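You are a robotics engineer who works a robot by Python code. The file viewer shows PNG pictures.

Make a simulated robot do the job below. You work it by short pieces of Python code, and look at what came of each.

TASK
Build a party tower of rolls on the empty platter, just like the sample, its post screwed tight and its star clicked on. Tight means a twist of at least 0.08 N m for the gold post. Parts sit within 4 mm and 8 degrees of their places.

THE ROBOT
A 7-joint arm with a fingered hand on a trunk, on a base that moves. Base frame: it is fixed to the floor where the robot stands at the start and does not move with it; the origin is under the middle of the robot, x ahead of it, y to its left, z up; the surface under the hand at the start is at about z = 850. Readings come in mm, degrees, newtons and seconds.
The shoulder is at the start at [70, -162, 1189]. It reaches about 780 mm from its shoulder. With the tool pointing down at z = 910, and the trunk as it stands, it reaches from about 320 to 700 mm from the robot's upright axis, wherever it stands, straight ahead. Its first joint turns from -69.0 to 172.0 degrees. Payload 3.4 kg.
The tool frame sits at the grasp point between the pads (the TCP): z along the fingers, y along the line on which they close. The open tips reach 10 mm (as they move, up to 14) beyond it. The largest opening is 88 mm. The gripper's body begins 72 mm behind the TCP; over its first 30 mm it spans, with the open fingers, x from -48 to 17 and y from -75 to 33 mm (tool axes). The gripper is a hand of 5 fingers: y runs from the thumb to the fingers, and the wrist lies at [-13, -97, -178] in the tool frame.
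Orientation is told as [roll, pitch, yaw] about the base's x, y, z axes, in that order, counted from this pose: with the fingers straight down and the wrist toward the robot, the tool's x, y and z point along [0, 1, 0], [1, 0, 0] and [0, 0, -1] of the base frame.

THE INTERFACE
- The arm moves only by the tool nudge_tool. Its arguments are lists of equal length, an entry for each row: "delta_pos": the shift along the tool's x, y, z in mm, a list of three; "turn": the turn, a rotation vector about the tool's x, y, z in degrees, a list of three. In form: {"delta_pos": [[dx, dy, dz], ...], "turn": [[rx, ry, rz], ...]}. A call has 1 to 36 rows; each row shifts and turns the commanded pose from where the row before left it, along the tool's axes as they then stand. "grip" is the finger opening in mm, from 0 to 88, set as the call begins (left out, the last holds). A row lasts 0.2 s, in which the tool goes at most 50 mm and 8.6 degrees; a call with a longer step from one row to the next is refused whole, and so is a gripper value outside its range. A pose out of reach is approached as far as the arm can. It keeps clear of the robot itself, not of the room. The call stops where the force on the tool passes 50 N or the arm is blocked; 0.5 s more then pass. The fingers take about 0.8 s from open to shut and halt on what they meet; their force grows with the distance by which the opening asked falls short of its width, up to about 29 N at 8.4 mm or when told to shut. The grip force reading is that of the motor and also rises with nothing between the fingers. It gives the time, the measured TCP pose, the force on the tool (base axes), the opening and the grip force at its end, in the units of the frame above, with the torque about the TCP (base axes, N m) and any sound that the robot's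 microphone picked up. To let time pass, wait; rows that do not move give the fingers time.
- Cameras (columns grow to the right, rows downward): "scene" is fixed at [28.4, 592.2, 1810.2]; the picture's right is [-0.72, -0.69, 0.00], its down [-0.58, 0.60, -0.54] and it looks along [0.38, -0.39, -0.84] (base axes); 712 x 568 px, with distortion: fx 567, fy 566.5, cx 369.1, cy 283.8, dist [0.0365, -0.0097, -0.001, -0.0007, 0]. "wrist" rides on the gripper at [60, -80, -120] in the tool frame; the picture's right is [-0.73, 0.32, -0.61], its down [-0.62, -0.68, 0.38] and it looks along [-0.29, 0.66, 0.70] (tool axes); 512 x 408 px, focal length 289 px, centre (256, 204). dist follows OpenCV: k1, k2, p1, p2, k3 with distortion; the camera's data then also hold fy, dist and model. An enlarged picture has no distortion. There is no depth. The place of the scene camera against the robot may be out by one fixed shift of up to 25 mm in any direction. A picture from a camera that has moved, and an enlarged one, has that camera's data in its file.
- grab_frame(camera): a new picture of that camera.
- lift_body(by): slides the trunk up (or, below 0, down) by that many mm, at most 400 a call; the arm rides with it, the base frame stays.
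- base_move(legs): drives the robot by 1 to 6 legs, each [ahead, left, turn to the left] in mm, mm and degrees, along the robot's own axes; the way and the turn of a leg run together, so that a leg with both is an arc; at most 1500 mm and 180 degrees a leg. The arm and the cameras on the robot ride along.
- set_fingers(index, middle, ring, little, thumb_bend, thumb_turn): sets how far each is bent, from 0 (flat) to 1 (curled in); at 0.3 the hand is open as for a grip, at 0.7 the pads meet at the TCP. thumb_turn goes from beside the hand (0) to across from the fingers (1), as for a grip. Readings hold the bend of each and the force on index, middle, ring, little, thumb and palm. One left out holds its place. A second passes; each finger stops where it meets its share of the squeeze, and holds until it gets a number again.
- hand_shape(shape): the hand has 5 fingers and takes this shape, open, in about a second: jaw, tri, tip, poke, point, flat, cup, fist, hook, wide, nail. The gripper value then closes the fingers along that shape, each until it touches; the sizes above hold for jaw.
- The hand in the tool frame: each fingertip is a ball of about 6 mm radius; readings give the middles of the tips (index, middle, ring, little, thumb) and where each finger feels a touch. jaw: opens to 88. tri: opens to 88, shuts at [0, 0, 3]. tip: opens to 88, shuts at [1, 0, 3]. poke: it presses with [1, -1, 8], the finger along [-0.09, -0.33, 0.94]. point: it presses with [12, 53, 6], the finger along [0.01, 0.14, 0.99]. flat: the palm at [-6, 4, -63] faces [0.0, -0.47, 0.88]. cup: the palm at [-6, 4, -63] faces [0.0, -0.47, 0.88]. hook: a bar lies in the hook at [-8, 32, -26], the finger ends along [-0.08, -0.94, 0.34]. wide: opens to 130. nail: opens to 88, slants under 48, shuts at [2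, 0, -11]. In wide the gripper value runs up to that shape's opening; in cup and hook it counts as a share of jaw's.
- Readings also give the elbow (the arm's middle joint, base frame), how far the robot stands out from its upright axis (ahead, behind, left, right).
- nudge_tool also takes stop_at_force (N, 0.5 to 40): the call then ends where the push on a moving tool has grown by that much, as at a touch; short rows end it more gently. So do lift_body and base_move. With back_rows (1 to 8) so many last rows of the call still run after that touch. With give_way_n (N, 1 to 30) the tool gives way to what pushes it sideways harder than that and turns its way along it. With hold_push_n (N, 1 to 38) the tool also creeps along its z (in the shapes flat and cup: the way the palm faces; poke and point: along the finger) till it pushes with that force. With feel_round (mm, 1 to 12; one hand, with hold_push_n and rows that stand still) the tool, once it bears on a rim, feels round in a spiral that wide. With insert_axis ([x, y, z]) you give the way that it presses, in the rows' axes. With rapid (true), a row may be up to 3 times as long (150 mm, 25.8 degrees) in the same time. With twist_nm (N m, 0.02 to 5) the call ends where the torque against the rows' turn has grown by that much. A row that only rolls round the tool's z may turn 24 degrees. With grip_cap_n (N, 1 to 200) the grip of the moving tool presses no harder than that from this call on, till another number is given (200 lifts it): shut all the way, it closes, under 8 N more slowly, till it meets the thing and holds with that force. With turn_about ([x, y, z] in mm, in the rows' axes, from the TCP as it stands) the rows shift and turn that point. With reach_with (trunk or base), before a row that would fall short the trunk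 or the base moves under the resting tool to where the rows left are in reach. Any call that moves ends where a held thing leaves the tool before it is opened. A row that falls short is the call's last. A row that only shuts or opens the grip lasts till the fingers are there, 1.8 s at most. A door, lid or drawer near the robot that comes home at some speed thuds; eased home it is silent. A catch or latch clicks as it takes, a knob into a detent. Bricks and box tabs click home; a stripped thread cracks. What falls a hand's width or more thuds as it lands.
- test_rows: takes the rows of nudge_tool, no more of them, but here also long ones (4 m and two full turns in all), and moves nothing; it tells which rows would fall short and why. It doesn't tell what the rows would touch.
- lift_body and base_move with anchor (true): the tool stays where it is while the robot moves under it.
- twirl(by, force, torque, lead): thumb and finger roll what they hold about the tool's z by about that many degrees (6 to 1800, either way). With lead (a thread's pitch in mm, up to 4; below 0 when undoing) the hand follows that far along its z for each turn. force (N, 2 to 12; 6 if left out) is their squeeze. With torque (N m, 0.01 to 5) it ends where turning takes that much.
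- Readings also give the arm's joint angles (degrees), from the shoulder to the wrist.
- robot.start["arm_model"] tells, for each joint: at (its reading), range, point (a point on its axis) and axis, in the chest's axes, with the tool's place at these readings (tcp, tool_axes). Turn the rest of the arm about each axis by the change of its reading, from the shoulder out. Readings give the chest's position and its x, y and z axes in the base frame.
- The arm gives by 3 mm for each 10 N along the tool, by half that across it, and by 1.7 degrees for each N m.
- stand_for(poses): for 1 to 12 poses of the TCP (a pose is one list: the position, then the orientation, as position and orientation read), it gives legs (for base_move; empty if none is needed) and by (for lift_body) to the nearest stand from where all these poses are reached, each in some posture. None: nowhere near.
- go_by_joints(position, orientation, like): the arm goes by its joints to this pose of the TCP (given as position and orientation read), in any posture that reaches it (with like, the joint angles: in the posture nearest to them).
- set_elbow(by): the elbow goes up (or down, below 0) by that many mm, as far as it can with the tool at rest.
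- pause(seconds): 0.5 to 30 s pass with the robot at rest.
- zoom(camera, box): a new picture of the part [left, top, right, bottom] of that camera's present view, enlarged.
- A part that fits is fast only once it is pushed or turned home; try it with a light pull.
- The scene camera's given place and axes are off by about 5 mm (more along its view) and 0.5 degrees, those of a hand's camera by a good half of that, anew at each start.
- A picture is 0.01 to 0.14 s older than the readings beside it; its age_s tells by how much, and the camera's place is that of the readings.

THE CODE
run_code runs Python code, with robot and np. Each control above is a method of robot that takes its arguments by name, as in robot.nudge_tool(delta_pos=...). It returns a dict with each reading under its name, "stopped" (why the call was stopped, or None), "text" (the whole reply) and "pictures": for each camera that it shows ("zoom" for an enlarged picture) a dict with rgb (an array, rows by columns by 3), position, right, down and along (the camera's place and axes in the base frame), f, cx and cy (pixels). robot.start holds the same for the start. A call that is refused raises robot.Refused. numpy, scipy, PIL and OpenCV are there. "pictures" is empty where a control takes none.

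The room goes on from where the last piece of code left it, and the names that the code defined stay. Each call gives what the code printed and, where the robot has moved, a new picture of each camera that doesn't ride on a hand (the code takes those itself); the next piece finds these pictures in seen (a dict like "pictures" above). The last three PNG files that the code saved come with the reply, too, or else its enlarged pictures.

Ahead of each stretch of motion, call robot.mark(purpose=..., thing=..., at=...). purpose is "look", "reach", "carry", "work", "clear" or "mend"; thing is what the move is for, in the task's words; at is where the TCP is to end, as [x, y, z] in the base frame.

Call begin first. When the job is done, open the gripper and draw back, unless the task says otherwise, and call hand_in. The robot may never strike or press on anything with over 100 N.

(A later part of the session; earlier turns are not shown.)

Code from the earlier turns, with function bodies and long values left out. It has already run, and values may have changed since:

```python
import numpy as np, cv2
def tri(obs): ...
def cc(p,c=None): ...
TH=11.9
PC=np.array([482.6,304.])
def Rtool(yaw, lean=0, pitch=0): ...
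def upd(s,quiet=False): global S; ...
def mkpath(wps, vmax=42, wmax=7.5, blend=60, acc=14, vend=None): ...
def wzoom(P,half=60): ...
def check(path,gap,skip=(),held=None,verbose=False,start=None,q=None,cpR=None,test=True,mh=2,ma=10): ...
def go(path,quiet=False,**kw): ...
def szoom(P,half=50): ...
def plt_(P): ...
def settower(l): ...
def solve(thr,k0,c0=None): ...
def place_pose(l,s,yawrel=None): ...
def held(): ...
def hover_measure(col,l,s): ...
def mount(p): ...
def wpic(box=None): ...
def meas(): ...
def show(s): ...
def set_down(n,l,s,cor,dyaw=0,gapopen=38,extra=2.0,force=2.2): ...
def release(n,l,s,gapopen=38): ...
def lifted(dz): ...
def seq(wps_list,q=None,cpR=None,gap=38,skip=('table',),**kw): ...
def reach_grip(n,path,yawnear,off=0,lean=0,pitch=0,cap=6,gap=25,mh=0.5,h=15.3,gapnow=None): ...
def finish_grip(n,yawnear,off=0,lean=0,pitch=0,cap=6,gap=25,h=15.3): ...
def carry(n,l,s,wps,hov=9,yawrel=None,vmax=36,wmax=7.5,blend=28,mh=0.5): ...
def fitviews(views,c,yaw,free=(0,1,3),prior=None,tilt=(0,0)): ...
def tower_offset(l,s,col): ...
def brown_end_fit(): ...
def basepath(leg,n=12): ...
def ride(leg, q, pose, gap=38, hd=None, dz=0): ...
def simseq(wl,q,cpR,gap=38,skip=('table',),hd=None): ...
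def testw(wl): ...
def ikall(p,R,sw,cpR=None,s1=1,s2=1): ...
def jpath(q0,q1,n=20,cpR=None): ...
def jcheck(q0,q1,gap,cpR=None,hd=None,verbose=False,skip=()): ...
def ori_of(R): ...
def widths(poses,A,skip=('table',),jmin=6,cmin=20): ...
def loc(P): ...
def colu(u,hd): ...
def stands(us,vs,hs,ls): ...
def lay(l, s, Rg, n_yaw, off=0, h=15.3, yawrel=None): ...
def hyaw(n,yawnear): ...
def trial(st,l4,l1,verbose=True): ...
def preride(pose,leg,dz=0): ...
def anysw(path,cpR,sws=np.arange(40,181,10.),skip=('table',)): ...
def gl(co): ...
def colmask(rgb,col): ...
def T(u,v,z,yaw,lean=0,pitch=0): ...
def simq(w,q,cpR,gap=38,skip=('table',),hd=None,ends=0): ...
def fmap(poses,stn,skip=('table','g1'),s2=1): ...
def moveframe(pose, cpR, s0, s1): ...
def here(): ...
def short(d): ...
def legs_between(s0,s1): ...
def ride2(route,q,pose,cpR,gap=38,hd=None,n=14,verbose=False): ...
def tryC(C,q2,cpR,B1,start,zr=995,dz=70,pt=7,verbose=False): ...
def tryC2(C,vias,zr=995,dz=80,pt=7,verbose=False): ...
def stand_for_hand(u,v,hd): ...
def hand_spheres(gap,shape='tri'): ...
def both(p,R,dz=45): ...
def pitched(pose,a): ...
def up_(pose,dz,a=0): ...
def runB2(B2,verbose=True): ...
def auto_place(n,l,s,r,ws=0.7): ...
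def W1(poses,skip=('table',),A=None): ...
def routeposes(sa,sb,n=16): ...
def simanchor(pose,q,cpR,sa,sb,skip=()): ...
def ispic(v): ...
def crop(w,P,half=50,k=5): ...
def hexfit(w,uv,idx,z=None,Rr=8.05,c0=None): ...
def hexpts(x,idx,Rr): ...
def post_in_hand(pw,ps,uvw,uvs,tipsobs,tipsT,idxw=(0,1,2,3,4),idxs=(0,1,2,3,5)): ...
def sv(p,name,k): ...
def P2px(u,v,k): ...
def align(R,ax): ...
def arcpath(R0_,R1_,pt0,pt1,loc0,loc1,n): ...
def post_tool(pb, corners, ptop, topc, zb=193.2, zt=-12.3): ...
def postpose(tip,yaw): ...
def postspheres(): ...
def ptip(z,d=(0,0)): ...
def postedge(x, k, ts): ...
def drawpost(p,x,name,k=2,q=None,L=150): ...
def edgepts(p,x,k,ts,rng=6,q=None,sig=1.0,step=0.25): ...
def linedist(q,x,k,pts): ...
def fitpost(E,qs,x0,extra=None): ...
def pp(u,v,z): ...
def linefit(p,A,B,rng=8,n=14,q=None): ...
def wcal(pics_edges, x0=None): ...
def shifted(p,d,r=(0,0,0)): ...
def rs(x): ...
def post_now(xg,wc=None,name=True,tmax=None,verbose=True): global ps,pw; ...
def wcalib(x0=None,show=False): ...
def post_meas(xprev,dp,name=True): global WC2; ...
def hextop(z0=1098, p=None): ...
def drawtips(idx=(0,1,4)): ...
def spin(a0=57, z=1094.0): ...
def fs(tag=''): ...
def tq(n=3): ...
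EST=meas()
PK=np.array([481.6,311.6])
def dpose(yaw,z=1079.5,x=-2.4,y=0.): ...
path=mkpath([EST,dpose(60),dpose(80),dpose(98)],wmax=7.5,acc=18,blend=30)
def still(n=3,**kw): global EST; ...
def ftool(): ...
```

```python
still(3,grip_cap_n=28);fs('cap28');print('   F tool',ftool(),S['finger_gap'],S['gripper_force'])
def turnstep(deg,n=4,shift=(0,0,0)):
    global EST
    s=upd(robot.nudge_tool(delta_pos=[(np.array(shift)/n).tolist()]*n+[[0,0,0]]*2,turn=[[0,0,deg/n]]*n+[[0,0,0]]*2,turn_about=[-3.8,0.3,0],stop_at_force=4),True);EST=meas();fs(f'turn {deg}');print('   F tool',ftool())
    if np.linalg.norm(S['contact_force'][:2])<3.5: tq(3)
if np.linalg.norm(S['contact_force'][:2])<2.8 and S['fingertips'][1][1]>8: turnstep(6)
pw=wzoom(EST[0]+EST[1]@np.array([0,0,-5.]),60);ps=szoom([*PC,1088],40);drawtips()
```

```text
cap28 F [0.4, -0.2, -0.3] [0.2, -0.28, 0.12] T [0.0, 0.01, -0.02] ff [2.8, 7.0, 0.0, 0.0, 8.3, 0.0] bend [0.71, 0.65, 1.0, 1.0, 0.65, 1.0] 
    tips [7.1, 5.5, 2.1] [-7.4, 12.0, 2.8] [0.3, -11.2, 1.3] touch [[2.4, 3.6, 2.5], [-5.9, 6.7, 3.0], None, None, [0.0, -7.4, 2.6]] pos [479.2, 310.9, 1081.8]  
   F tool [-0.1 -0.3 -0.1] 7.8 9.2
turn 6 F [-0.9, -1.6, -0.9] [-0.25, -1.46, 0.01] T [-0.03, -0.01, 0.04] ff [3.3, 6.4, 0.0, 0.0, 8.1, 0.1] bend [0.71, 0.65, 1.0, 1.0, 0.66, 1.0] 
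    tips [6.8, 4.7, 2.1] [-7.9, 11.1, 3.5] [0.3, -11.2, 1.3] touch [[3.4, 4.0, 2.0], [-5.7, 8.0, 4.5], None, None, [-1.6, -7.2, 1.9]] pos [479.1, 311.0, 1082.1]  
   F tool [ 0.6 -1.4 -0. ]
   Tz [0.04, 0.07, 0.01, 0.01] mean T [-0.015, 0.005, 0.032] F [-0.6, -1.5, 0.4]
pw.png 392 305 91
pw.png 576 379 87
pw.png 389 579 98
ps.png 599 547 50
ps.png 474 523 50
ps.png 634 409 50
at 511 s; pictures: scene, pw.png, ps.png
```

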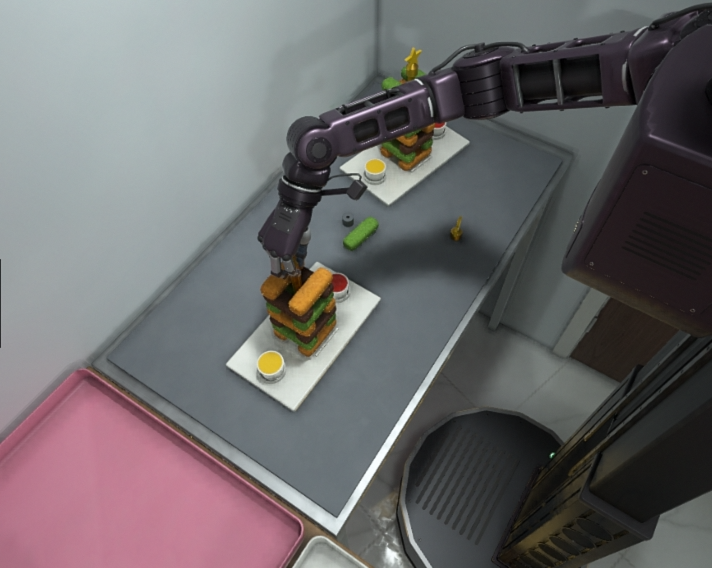

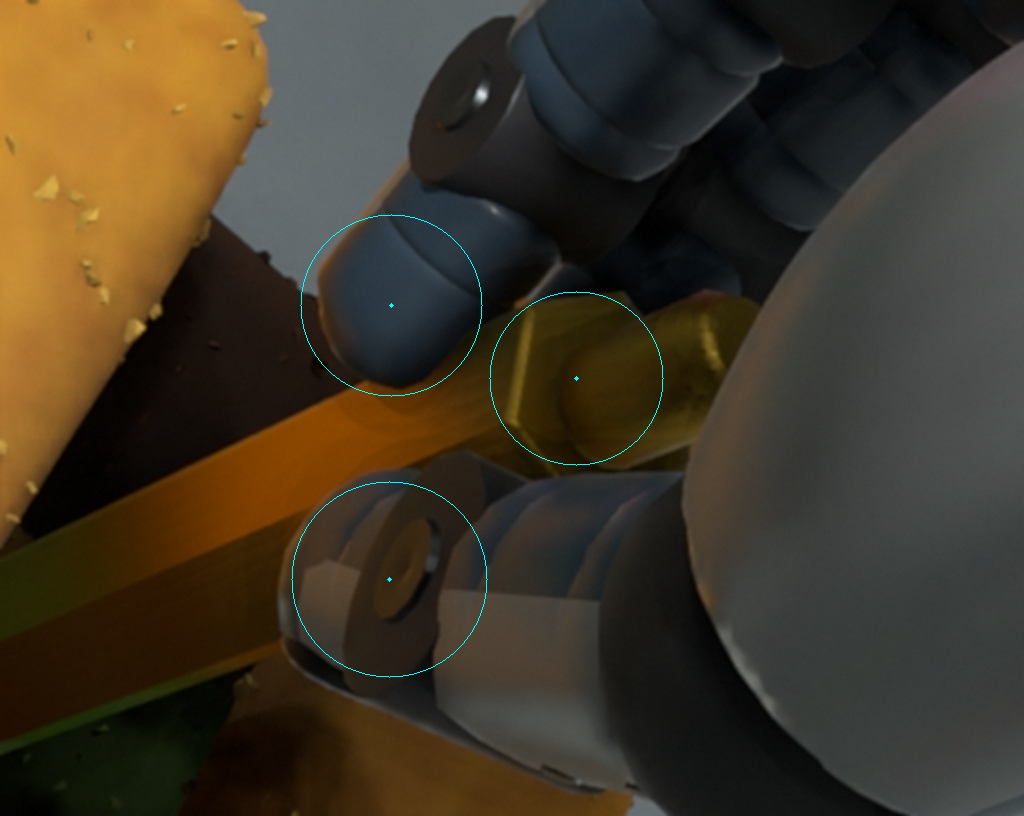

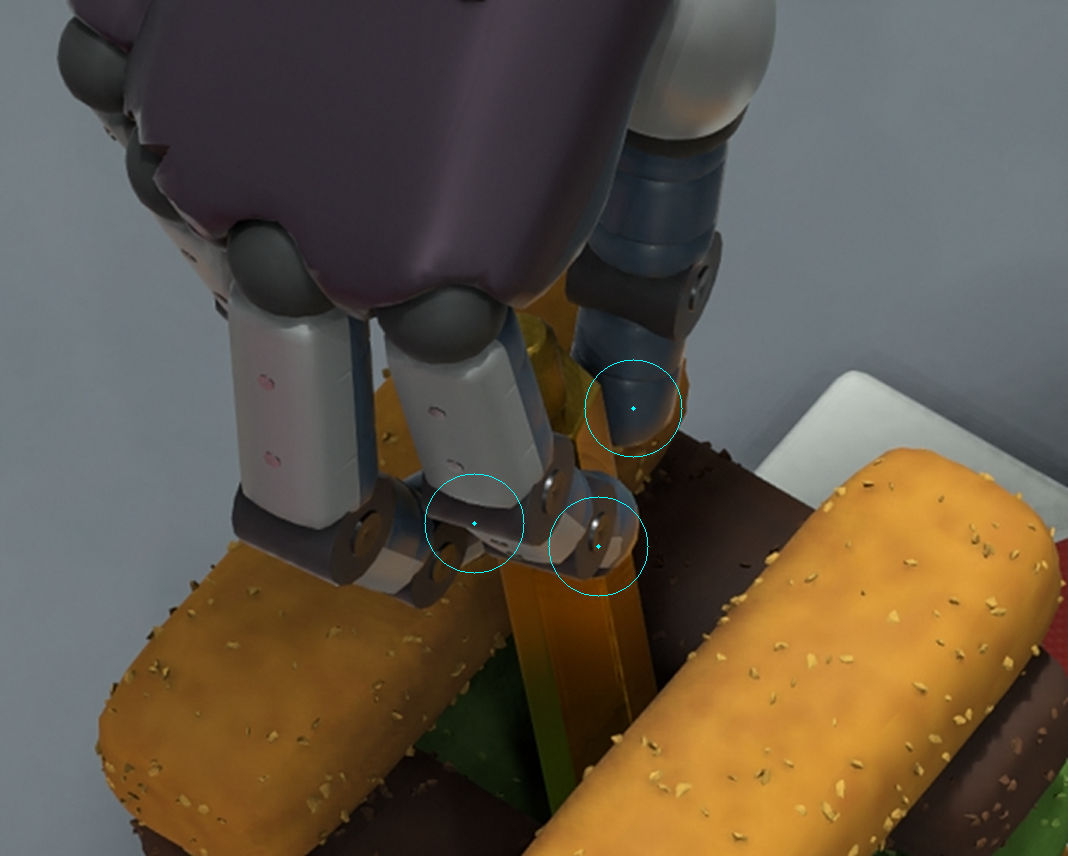

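```python
p0,R0_=EST
still(4,grip=0,grip_cap_n=15);fs('cap15');print('   F tool',ftool(),S['finger_gap'],S['gripper_force'])
if np.linalg.norm(S['contact_force'][:2])<2.8 and S['fingertips'][1][1]>8 and S['finger forces'][4]<14:
    still(3,grip_cap_n=20);fs('cap20');print('   F tool',ftool(),S['finger_gap'],S['gripper_force'])
pw=wzoom(EST[0]+EST[1]@np.array([0,0,-5.]),60);ps=szoom([*PC,1088],40);drawtips()
```

```text
cap15 F [-0.2, -1.4, 0.6] [0.63, -1.62, 0.23] T [0.01, 0.0, 0.01] ff [2.3, 6.3, 0.1, 0.0, 8.8, 0.0] bend [0.71, 0.66, 1.0, 1.0, 0.66, 1.0] 
    tips [7.2, 5.1, 1.7] [-8.1, 11.5, 3.3] [0.3, -11.2, 1.3] touch [[3.0, 4.0, 1.3], [-5.3, 8.4, 3.6], None, None, [-0.2, -6.1, 3.2]] pos [480.2, 311.2, 1080.3]  
   F tool [-0.2 -1.7 -0.2] 7.7 10.6
cap20 F [0.1, -0.1, 0.3] [1.1, -1.38, 0.01] T [0.07, -0.01, -0.03] ff [5.1, 14.5, 0.0, 0.0, 11.3, 0.0] bend [0.71, 0.66, 1.0, 1.0, 0.67, 0.99] 
    tips [7.5, 4.2, 2.5] [-8.2, 10.1, 3.2] [3.4, -7.7, 1.2] touch [[3.0, 2.4, 2.0], [-5.6, 7.7, 5.1], None, None, [2.1, -5.1, 1.6]] pos [479.7, 311.1, 1080.4]  
   F tool [-0.7 -1.6 -0. ] 6.4 14.0
pw.png 381 322 93
pw.png 578 391 88
pw.png 373 503 97
ps.png 611 534 50
ps.png 475 518 50
ps.png 637 443 50
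at 513 s; pictures: scene, pw.png, ps.png
```

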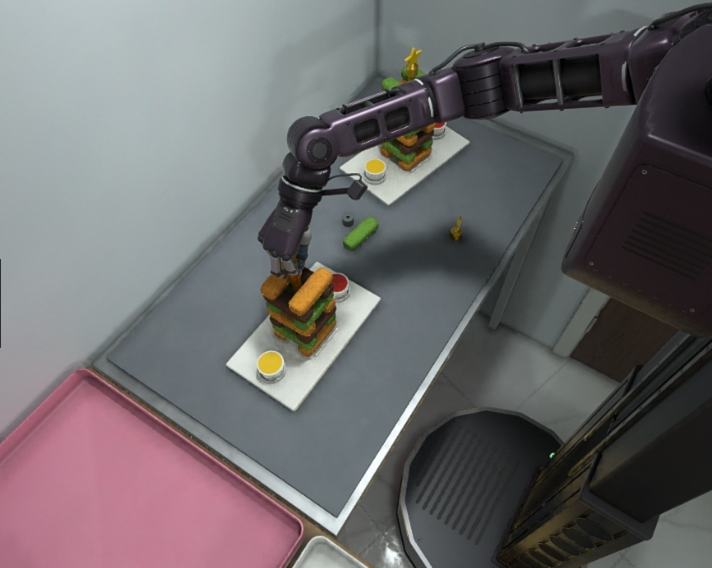

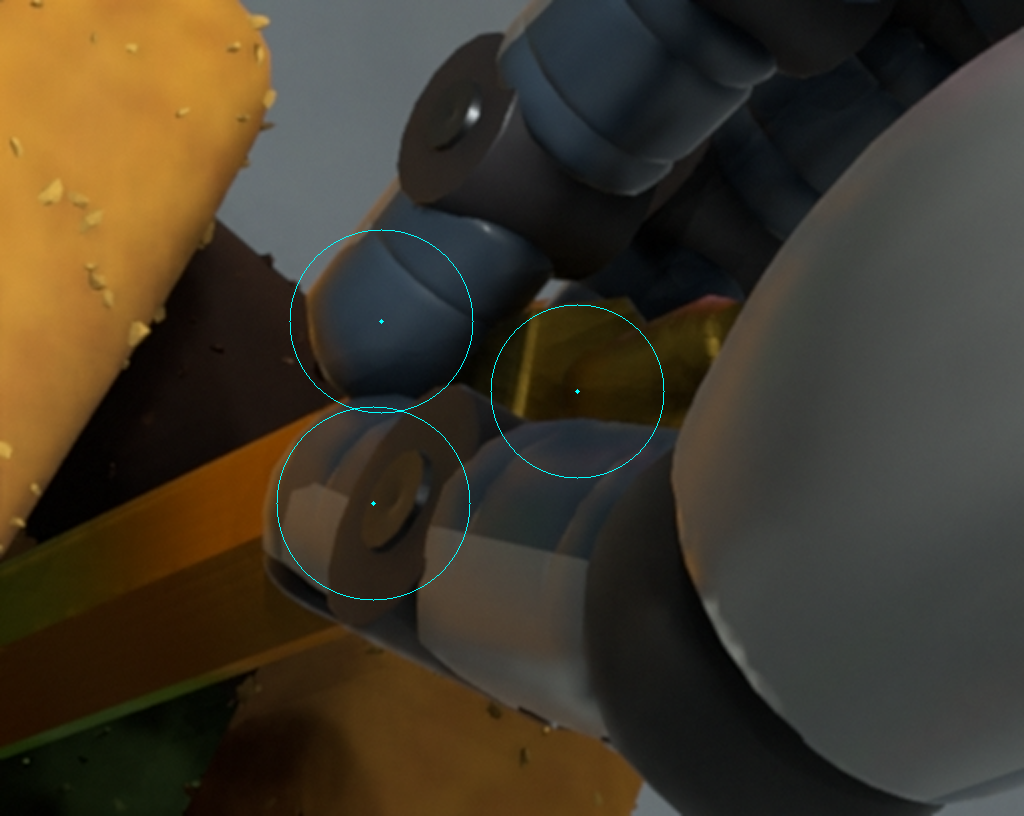

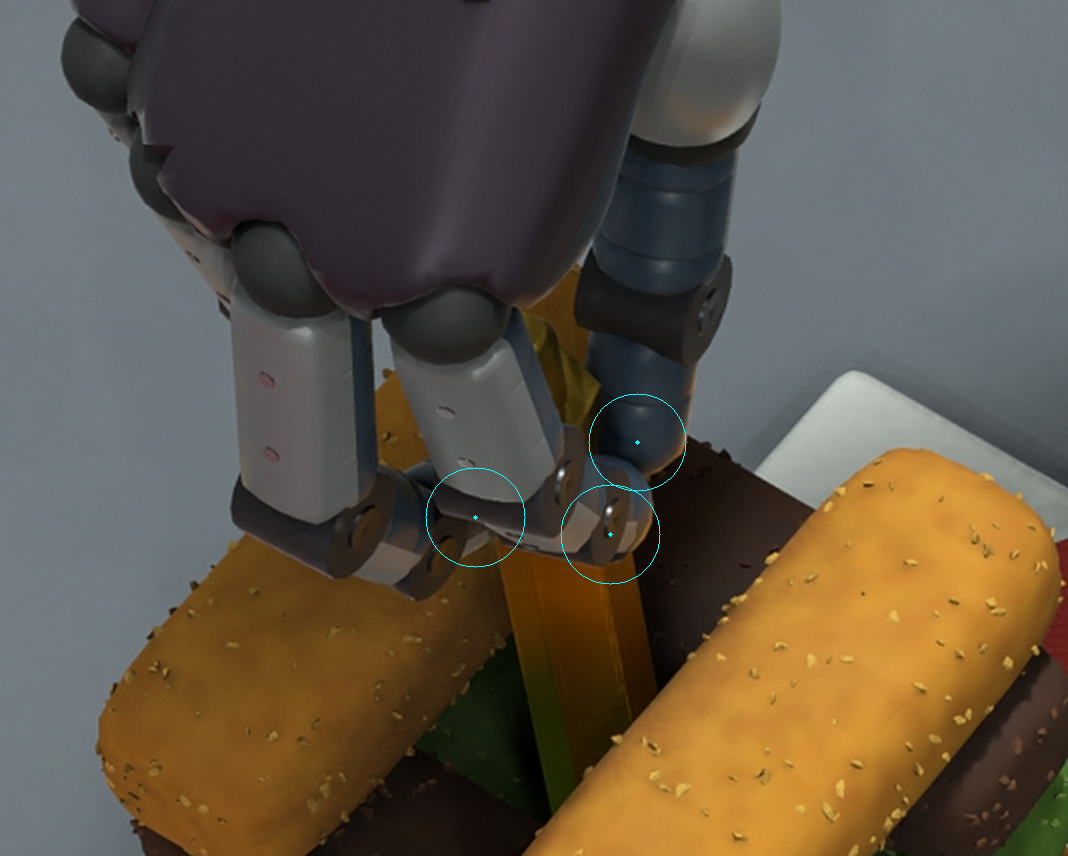

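```python
turnstep(8,shift=(0,-0.3,0))
pw=wzoom(EST[0]+EST[1]@np.array([0,0,-5.]),60);ps=szoom([*PC,1088],40);drawtips()
```

```text
turn 8 F [-3.4, -0.5, 0.3] [-3.86, -1.41, 0.43] T [0.06, 0.01, 0.02] ff [3.4, 13.9, 0.0, 0.0, 17.4, 0.1] bend [0.72, 0.66, 1.0, 1.0, 0.67, 1.0] 
    tips [5.6, 0.9, 1.5] [-8.0, 11.1, 3.8] [2.2, -8.0, 1.9] touch [[2.9, -0.9, 0.5], [-5.7, 8.0, 4.6], None, None, [0.1, -5.6, 2.4]] pos [476.2, 310.7, 1081.0] stopped in row 6: the force on the tool changed by as much as was asked; the commanded pose now lies on the row's line, as far along as the tool got 
   F tool [ 4.  -1.  -0.4]
   Tz [0.02, 0.0, 0.0, 0.02] mean T [0.025, 0.002, 0.01] F [-3.7, -0.8, -0.1]
pw.png 390 379 94
pw.png 610 406 88
pw.png 395 530 96
ps.png 632 513 50
ps.png 477 501 50
ps.png 645 453 50
at 516 s; pictures: scene, pw.png, ps.png
```

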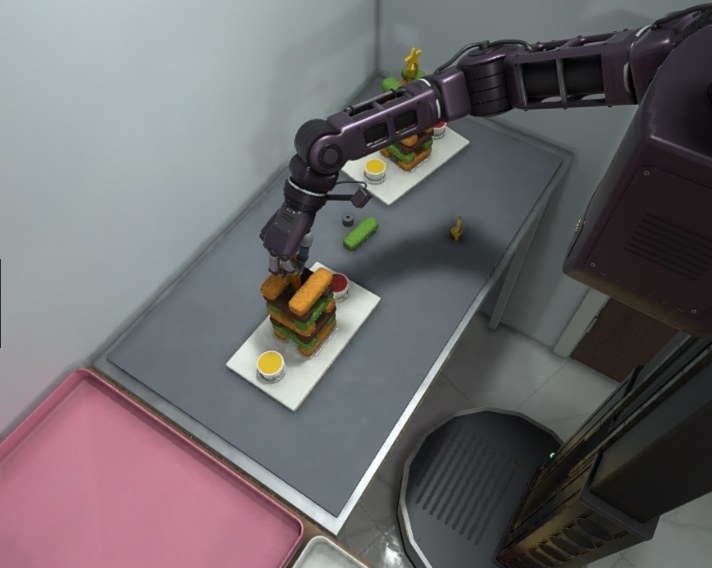

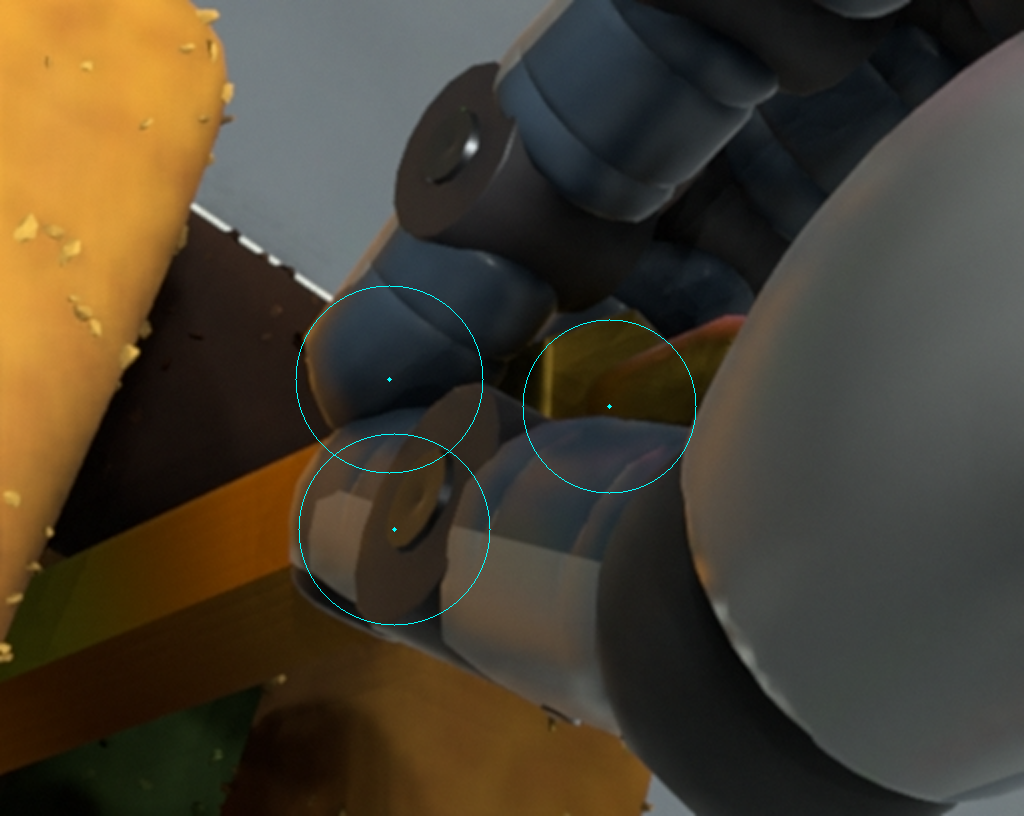

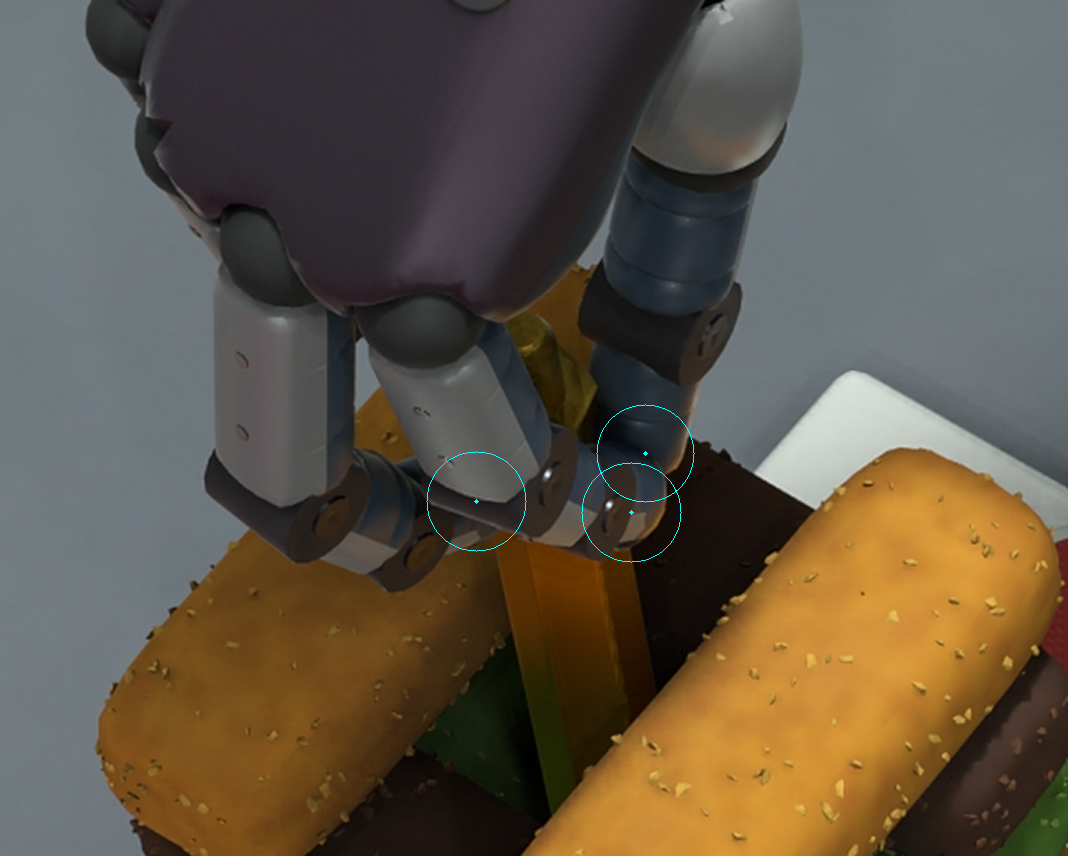

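```python
upd(robot.set_fingers(index=0.55),True);EST=meas();fs('index off');print('   F tool',ftool())
if np.linalg.norm(S['contact_force'][:2])<4: tq(3);fs()
pw=wzoom(EST[0]+EST[1]@np.array([0,0,-5.]),60);ps=szoom([*PC,1088],40);drawtips()
```

```text
index off F [-3.3, -0.5, -1.5] [-3.39, -1.61, -0.13] T [0.04, 0.01, -0.02] ff [0.0, 15.9, 0.0, 0.0, 18.3, 0.0] bend [0.63, 0.66, 1.0, 1.0, 0.68, 1.0] 
    tips [3.7, 16.0, 3.2] [-8.3, 10.8, 3.6] [2.1, -6.9, 1.8] touch [None, [-5.4, 9.4, 4.3], None, None, [-0.6, -4.2, 2.0]] pos [477.5, 309.9, 1081.5]  
   F tool [ 3.5 -1.2  0.1]
   Tz [-0.02, -0.01, 0.0, -0.02] mean T [0.028, 0.012, -0.012] F [-2.9, -1.9, 0.1]
 F [-3.5, -0.9, 0.6] [-2.37, -1.78, 0.05] T [0.02, -0.01, -0.02] ff [0.1, 15.6, 0.1, 0.1, 18.3, 0.0] bend [0.6, 0.66, 1.0, 1.0, 0.68, 1.0] 
    tips [3.5, 18.7, 3.2] [-8.3, 10.8, 3.6] [2.1, -6.9, 1.8] touch [None, [-6.5, 8.2, 3.9], None, None, [-0.4, -4.8, 1.9]] pos [477.6, 310.0, 1081.5]  
pw.png 494 196 87
pw.png 578 386 87
pw.png 388 507 96
ps.png 511 605 50
ps.png 483 513 50
ps.png 645 453 50
at 518 s; pictures: scene, pw.png, ps.png
```

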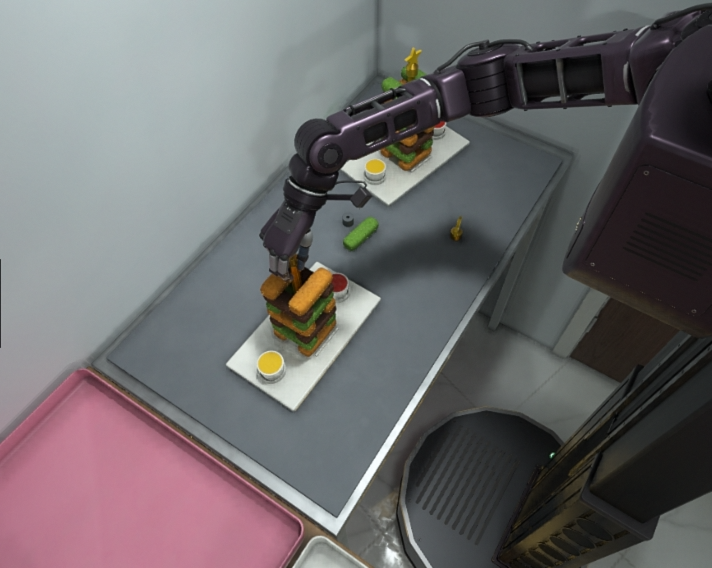

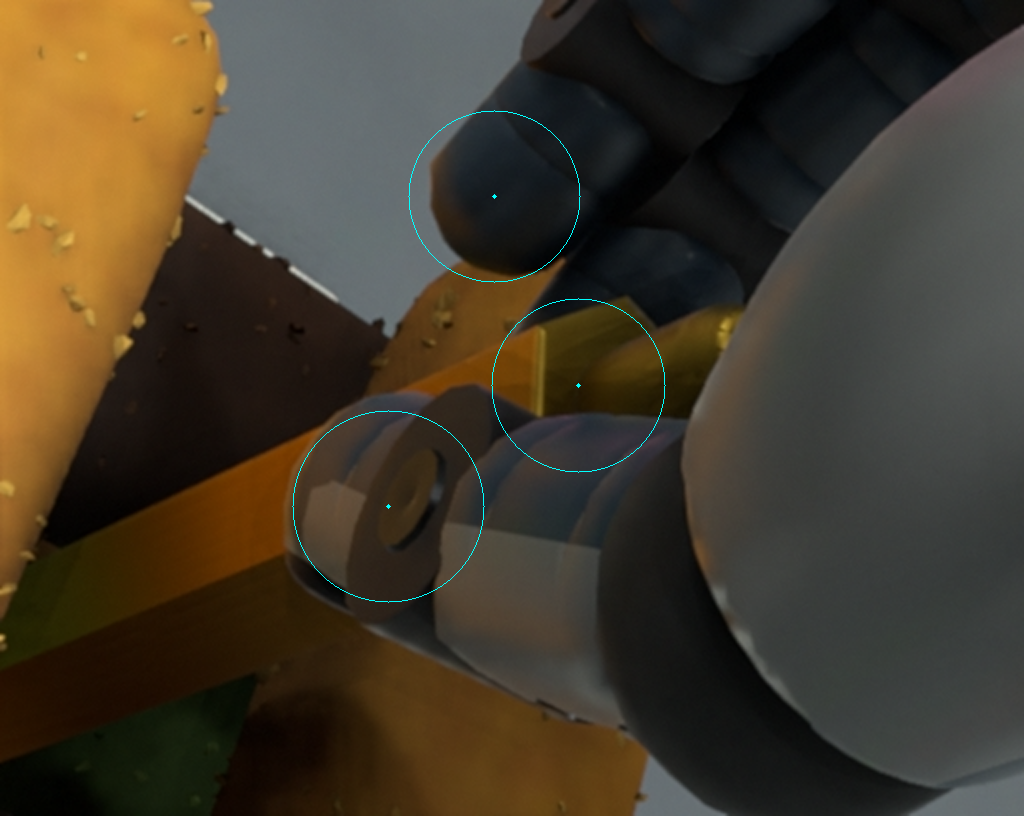

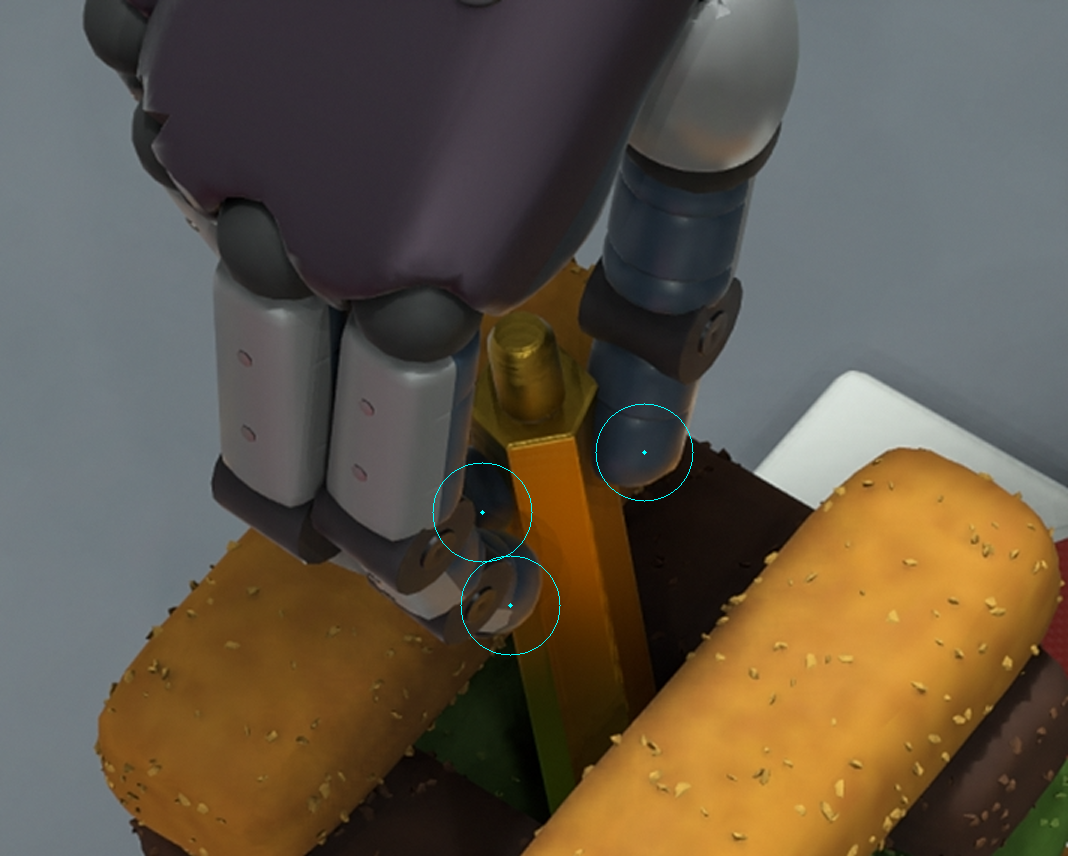

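```python
s=upd(robot.nudge_tool(delta_pos=[[0,0,0]]*3,turn=[[0,0,0]]*3,grip=34,grip_cap_n=200),True);EST=meas();fs('open')
pg,Rt=dpose(110,1086.5,x=1.5,y=-0.5)
robot.mark(purpose='reach',thing='gold post',at=pg.round(1).tolist())
path=mkpath([EST,dpose(92,1100,x=0,y=0),dpose(110,1125,x=1.5,y=-0.5)],vmax=26,acc=9,blend=12)
if check(path,34,skip=('table',)):
    s=go(path)
    upd(robot.hand_shape(shape='tip'),True)
    s=go(mkpath([EST,(pg,Rt)],vmax=12,acc=5),grip=24,stop_at_force=4)
pw=wzoom(EST[0]+EST[1]@np.array([0,0,-5.]),60);ps=szoom([*PC,1088],40);drawtips((0,4));print(S['fingertips'],S['text'][-330:])
```

```text
open F [-1.0, 0.2, 0.0] [-0.63, -0.37, 0.22] T [-0.01, 0.0, -0.02] ff [0.0, 0.0, 0.0, 0.0, 0.1, 0.1] bend [0.54, 0.55, 0.96, 0.96, 0.53, 1.0] 
    tips [6.8, 22.6, 2.9] [-7.9, 22.6, 2.5] [-0.4, -24.1, 2.6] touch None pos [478.5, 310.8, 1082.5]  
6 rows; hand (30.2, 'T6-1', 9, 0) arm (196.9, 'T6-1', 0, 0) held  ikerr 0.2 margins [11. 31.] q end [ 64.   8. -75.  64.  95. -70. -64.] sw 113
t 521.7 stop  | pos [483.0, 313.4, 1124.3] tb [ 537.2  207.1 1124.3] ori [0.1, 0.2, 122.0] | F [0.4, -0.7, 0.1] gap 34.7 ff [0.0, 0.1, 0.0] False | q [65, 7, -76, 63, 96, -69, -64] sw 111 cz 1451.7
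   err [ 0.3  0.1 -0.9] [-0.29, -0.01, 0.08]
t 524.7 stop  | pos [483.1, 314.6, 1087.6] tb [ 537.6  208.2 1087.6] ori [-0.2, 0.1, 121.9] | F [-0.5, 0.7, 0.3] gap 23.1 ff [0.1, 0.0, 0.0] False | q [62, 5, -76, 58, 95, -67, -69] sw 112 cz 1451.8
   err [0.8 0.8 0.7] [0.05, -0.18, 0.04]
pw.png 534 233 86
pw.png 343 702 102
ps.png 485 578 51
ps.png 578 311 50
[[-0.6, 18.7, 3.6], [-6.9, -2.5, -40.1], [-21.3, -5.8, -46.0], [-30.1, -7.2, -51.1], [-0.1, -19.5, 1.4]] .7, 21.6, 1307.3]
joints allow a turn about the tool's z of: [100.0, -20.0]
trunk travel left (down, up): [-940.0, 0.0]
robot x, y, heading: [30.2, 119.1, 11.2]
stands out: [586.0, 261.0, 261.0, 261.0]
chest position: [30.6, 115.4, 1451.8]
chest axes: [[0.9809, 0.1947, -0.0011], [-0.1947, 0.9809, 0.0008], [0.0012, -0.0005, 1.0]]
at 525 s; pictures: scene, pw.png, ps.png
```

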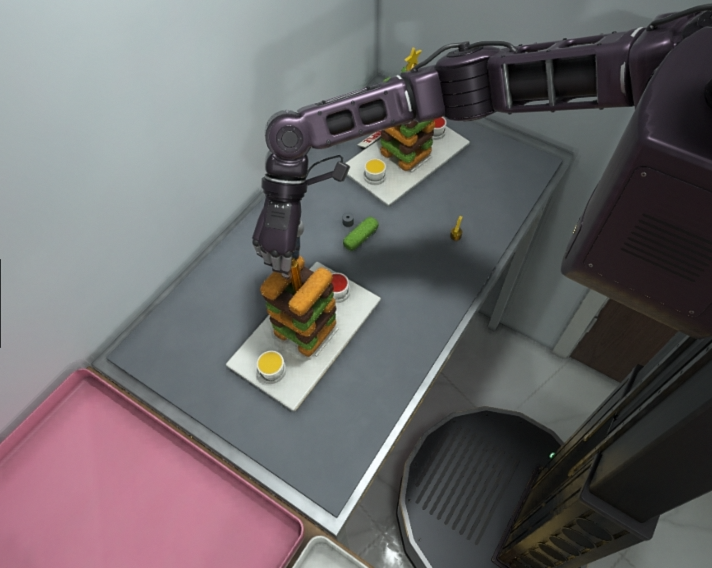

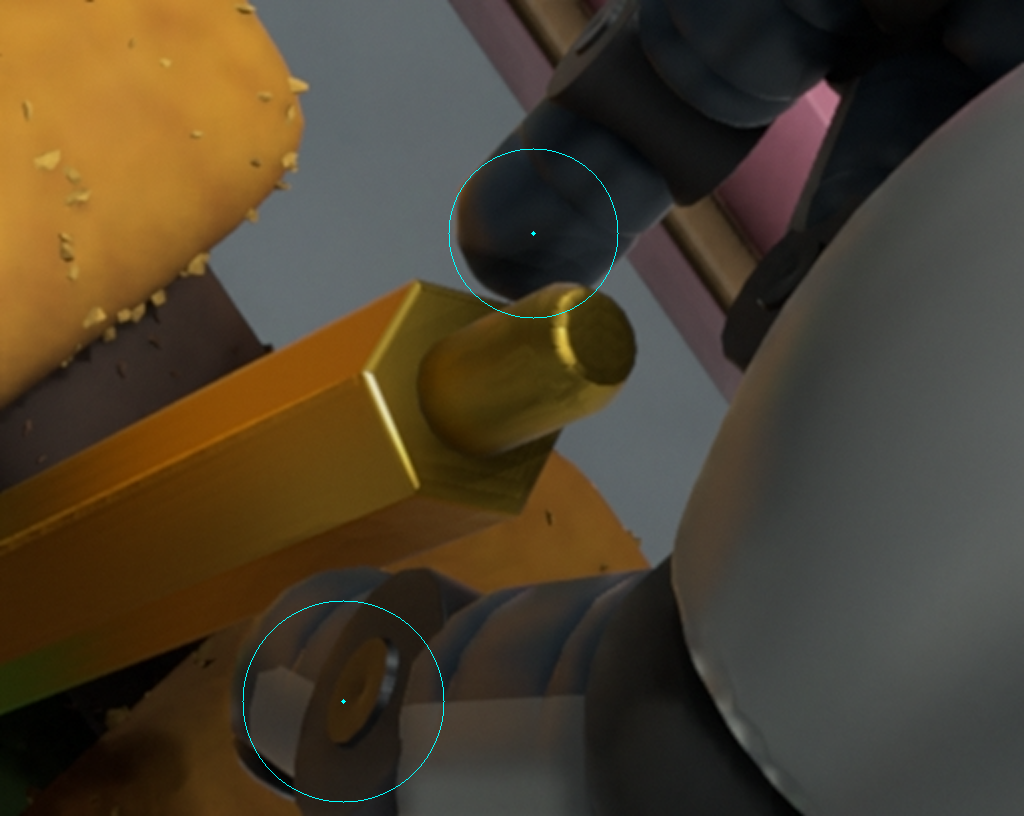

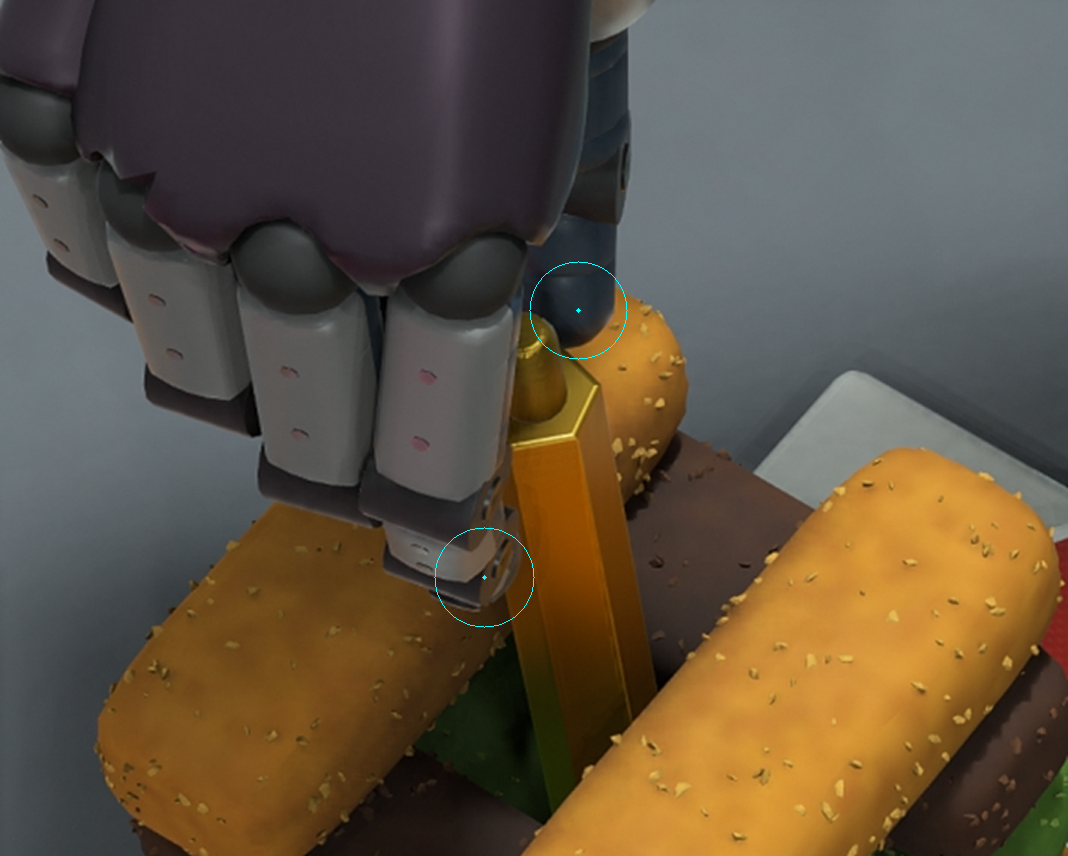

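```python
X,r=tri([(cc(pw),*P2px(467.5-3,397+4,2)),(cc(ps),*P2px(536.5+14,399+15,1.5))]);PT=(X-EST[0])@EST[1];print(X,r,'tool',PT)
p0,R0_=EST;d=R0_@np.array([PT[0]-0.7,np.clip(PT[1]+0.3,-1.5,1.5),1.5]);print(d)
robot.mark(purpose='work',thing='gold post',at=(p0+d).round(1).tolist())
s=go([(p0+d*0.5,R0_),(p0+d,R0_),(p0+d,R0_)],quiet=True)
pw=wzoom(EST[0]+EST[1]@np.array([0,0,-5.]),60);ps=szoom([*PC,1088],40);drawtips((0,4));print(S['fingertips'],S['position'])
```

```text
[ 481.2  310.9 1090.4] [0.14, 0.14] tool [ 2.6 -0.9 -3.7]
[-1.3 -1.5 -1.5]
pw.png 534 233 86
pw.png 343 702 102
ps.png 502 581 51
ps.png 595 314 50
[[-0.6, 18.7, 3.6], [-6.9, -2.5, -40.1], [-21.3, -5.8, -46.0], [-30.1, -7.2, -51.1], [-0.1, -19.5, 1.4]] [481.7, 312.2, 1086.7]
at 526 s; pictures: scene, pw.png, ps.png
```

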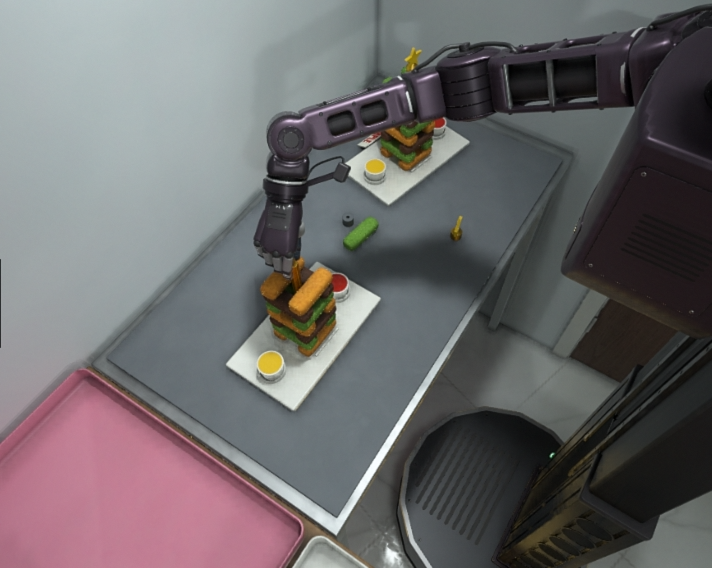

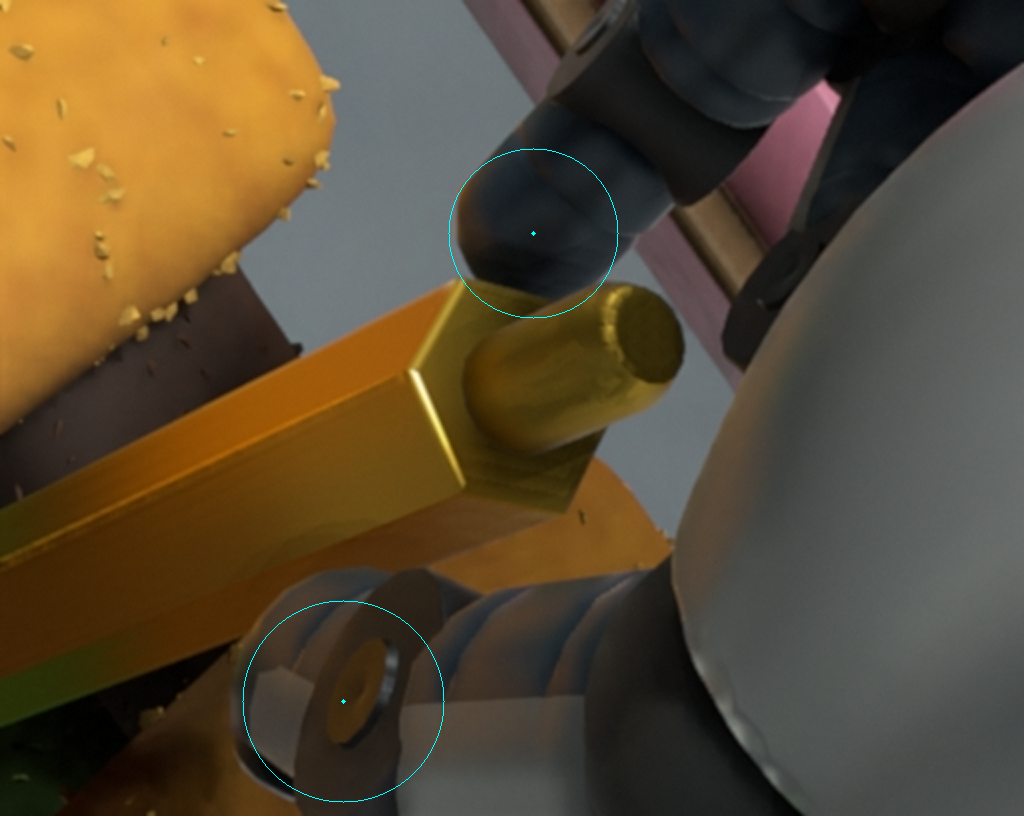

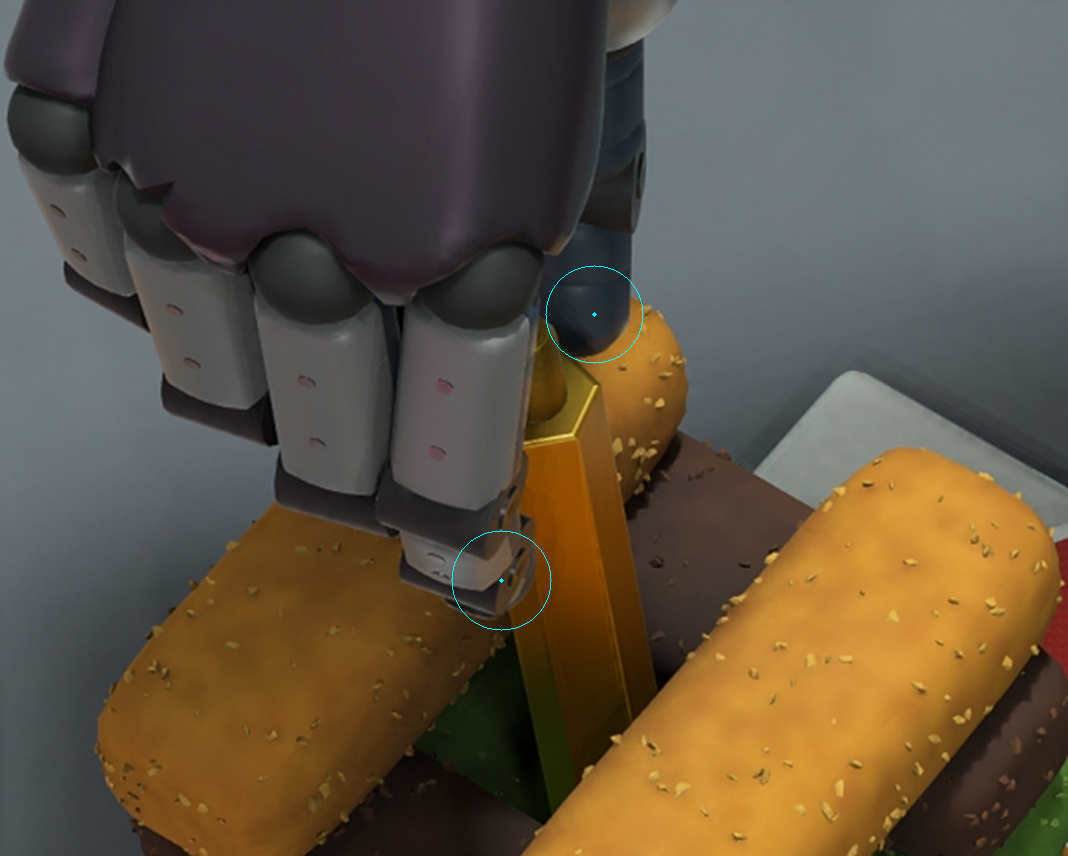

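```python
s=upd(robot.twirl(by=150,force=12,lead=0.5,torque=0.1));print(s['text']);EST=meas()
pw=wzoom(EST[0]+EST[1]@np.array([0,0,-5.]),60);ps=szoom([*PC,1088],40);drawtips((0,4))
```

```text
t 549.5 stop the twist at the wrist rose to the torque asked for | pos [481.9, 313.8, 1083.4] tb [ 536.3  207.7 1083.4] ori [0.1, -0.3, 100.7] | F [0.3, 0.2, -0.1] gap 20.2 ff [0.0, 0.0, 0.0] False | q [59, 12, -78, 72, 82, -55, -39] sw 111 cz 1451.8
    mean force [-0.43, -0.11, 0.13]
    fingers rolled 67.0
    strokes 4
clock: 549.5
position: [481.9, 313.8, 1083.4]
orientation: [0.1, -0.3, 100.7]
contact_force: [0.3, 0.2, -0.1]
mean force: [-0.43, -0.11, 0.13]
torque: [0.0, 0.0, 0.0]
finger_gap: 20.2
gripper_force: 0.1
shape: tip
bend: [0.61, 0.94, 0.95, 0.96, 0.6, 1.0]
finger forces: [0.0, 0.0, 0.1, 0.0, 0.0, 0.0]
fingertips: [[-0.5, 15.1, 3.1], [-8.0, -2.9, -40.4], [-21.1, -5.3, -47.8], [-28.8, -7.3, -51.4], [0.6, -16.2, 2.2]]
joint angles: [58.9, 11.9, -77.8, 72.2, 82.2, -54.6, -39.3]
elbow: [396.4, -10.7, 1301.9]
trunk travel left (down, up): [-938.0, 2.0]
robot x, y, heading: [30.2, 119.1, 11.2]
stands out: [547.0, 261.0, 261.0, 269.0]
chest position: [30.5, 115.3, 1451.8]
chest axes: [[0.9809, 0.1947, -0.001], [-0.1947, 0.9809, 0.0008], [0.0012, -0.0006, 1.0]]
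fingers rolled: 67.0
strokes: 4
stopped: the twist at the wrist rose to the torque asked for
pw.png 520 269 87
pw.png 347 650 100
ps.png 460 555 50
ps.png 627 376 50
at 550 s; pictures: scene, pw.png, ps.png
```

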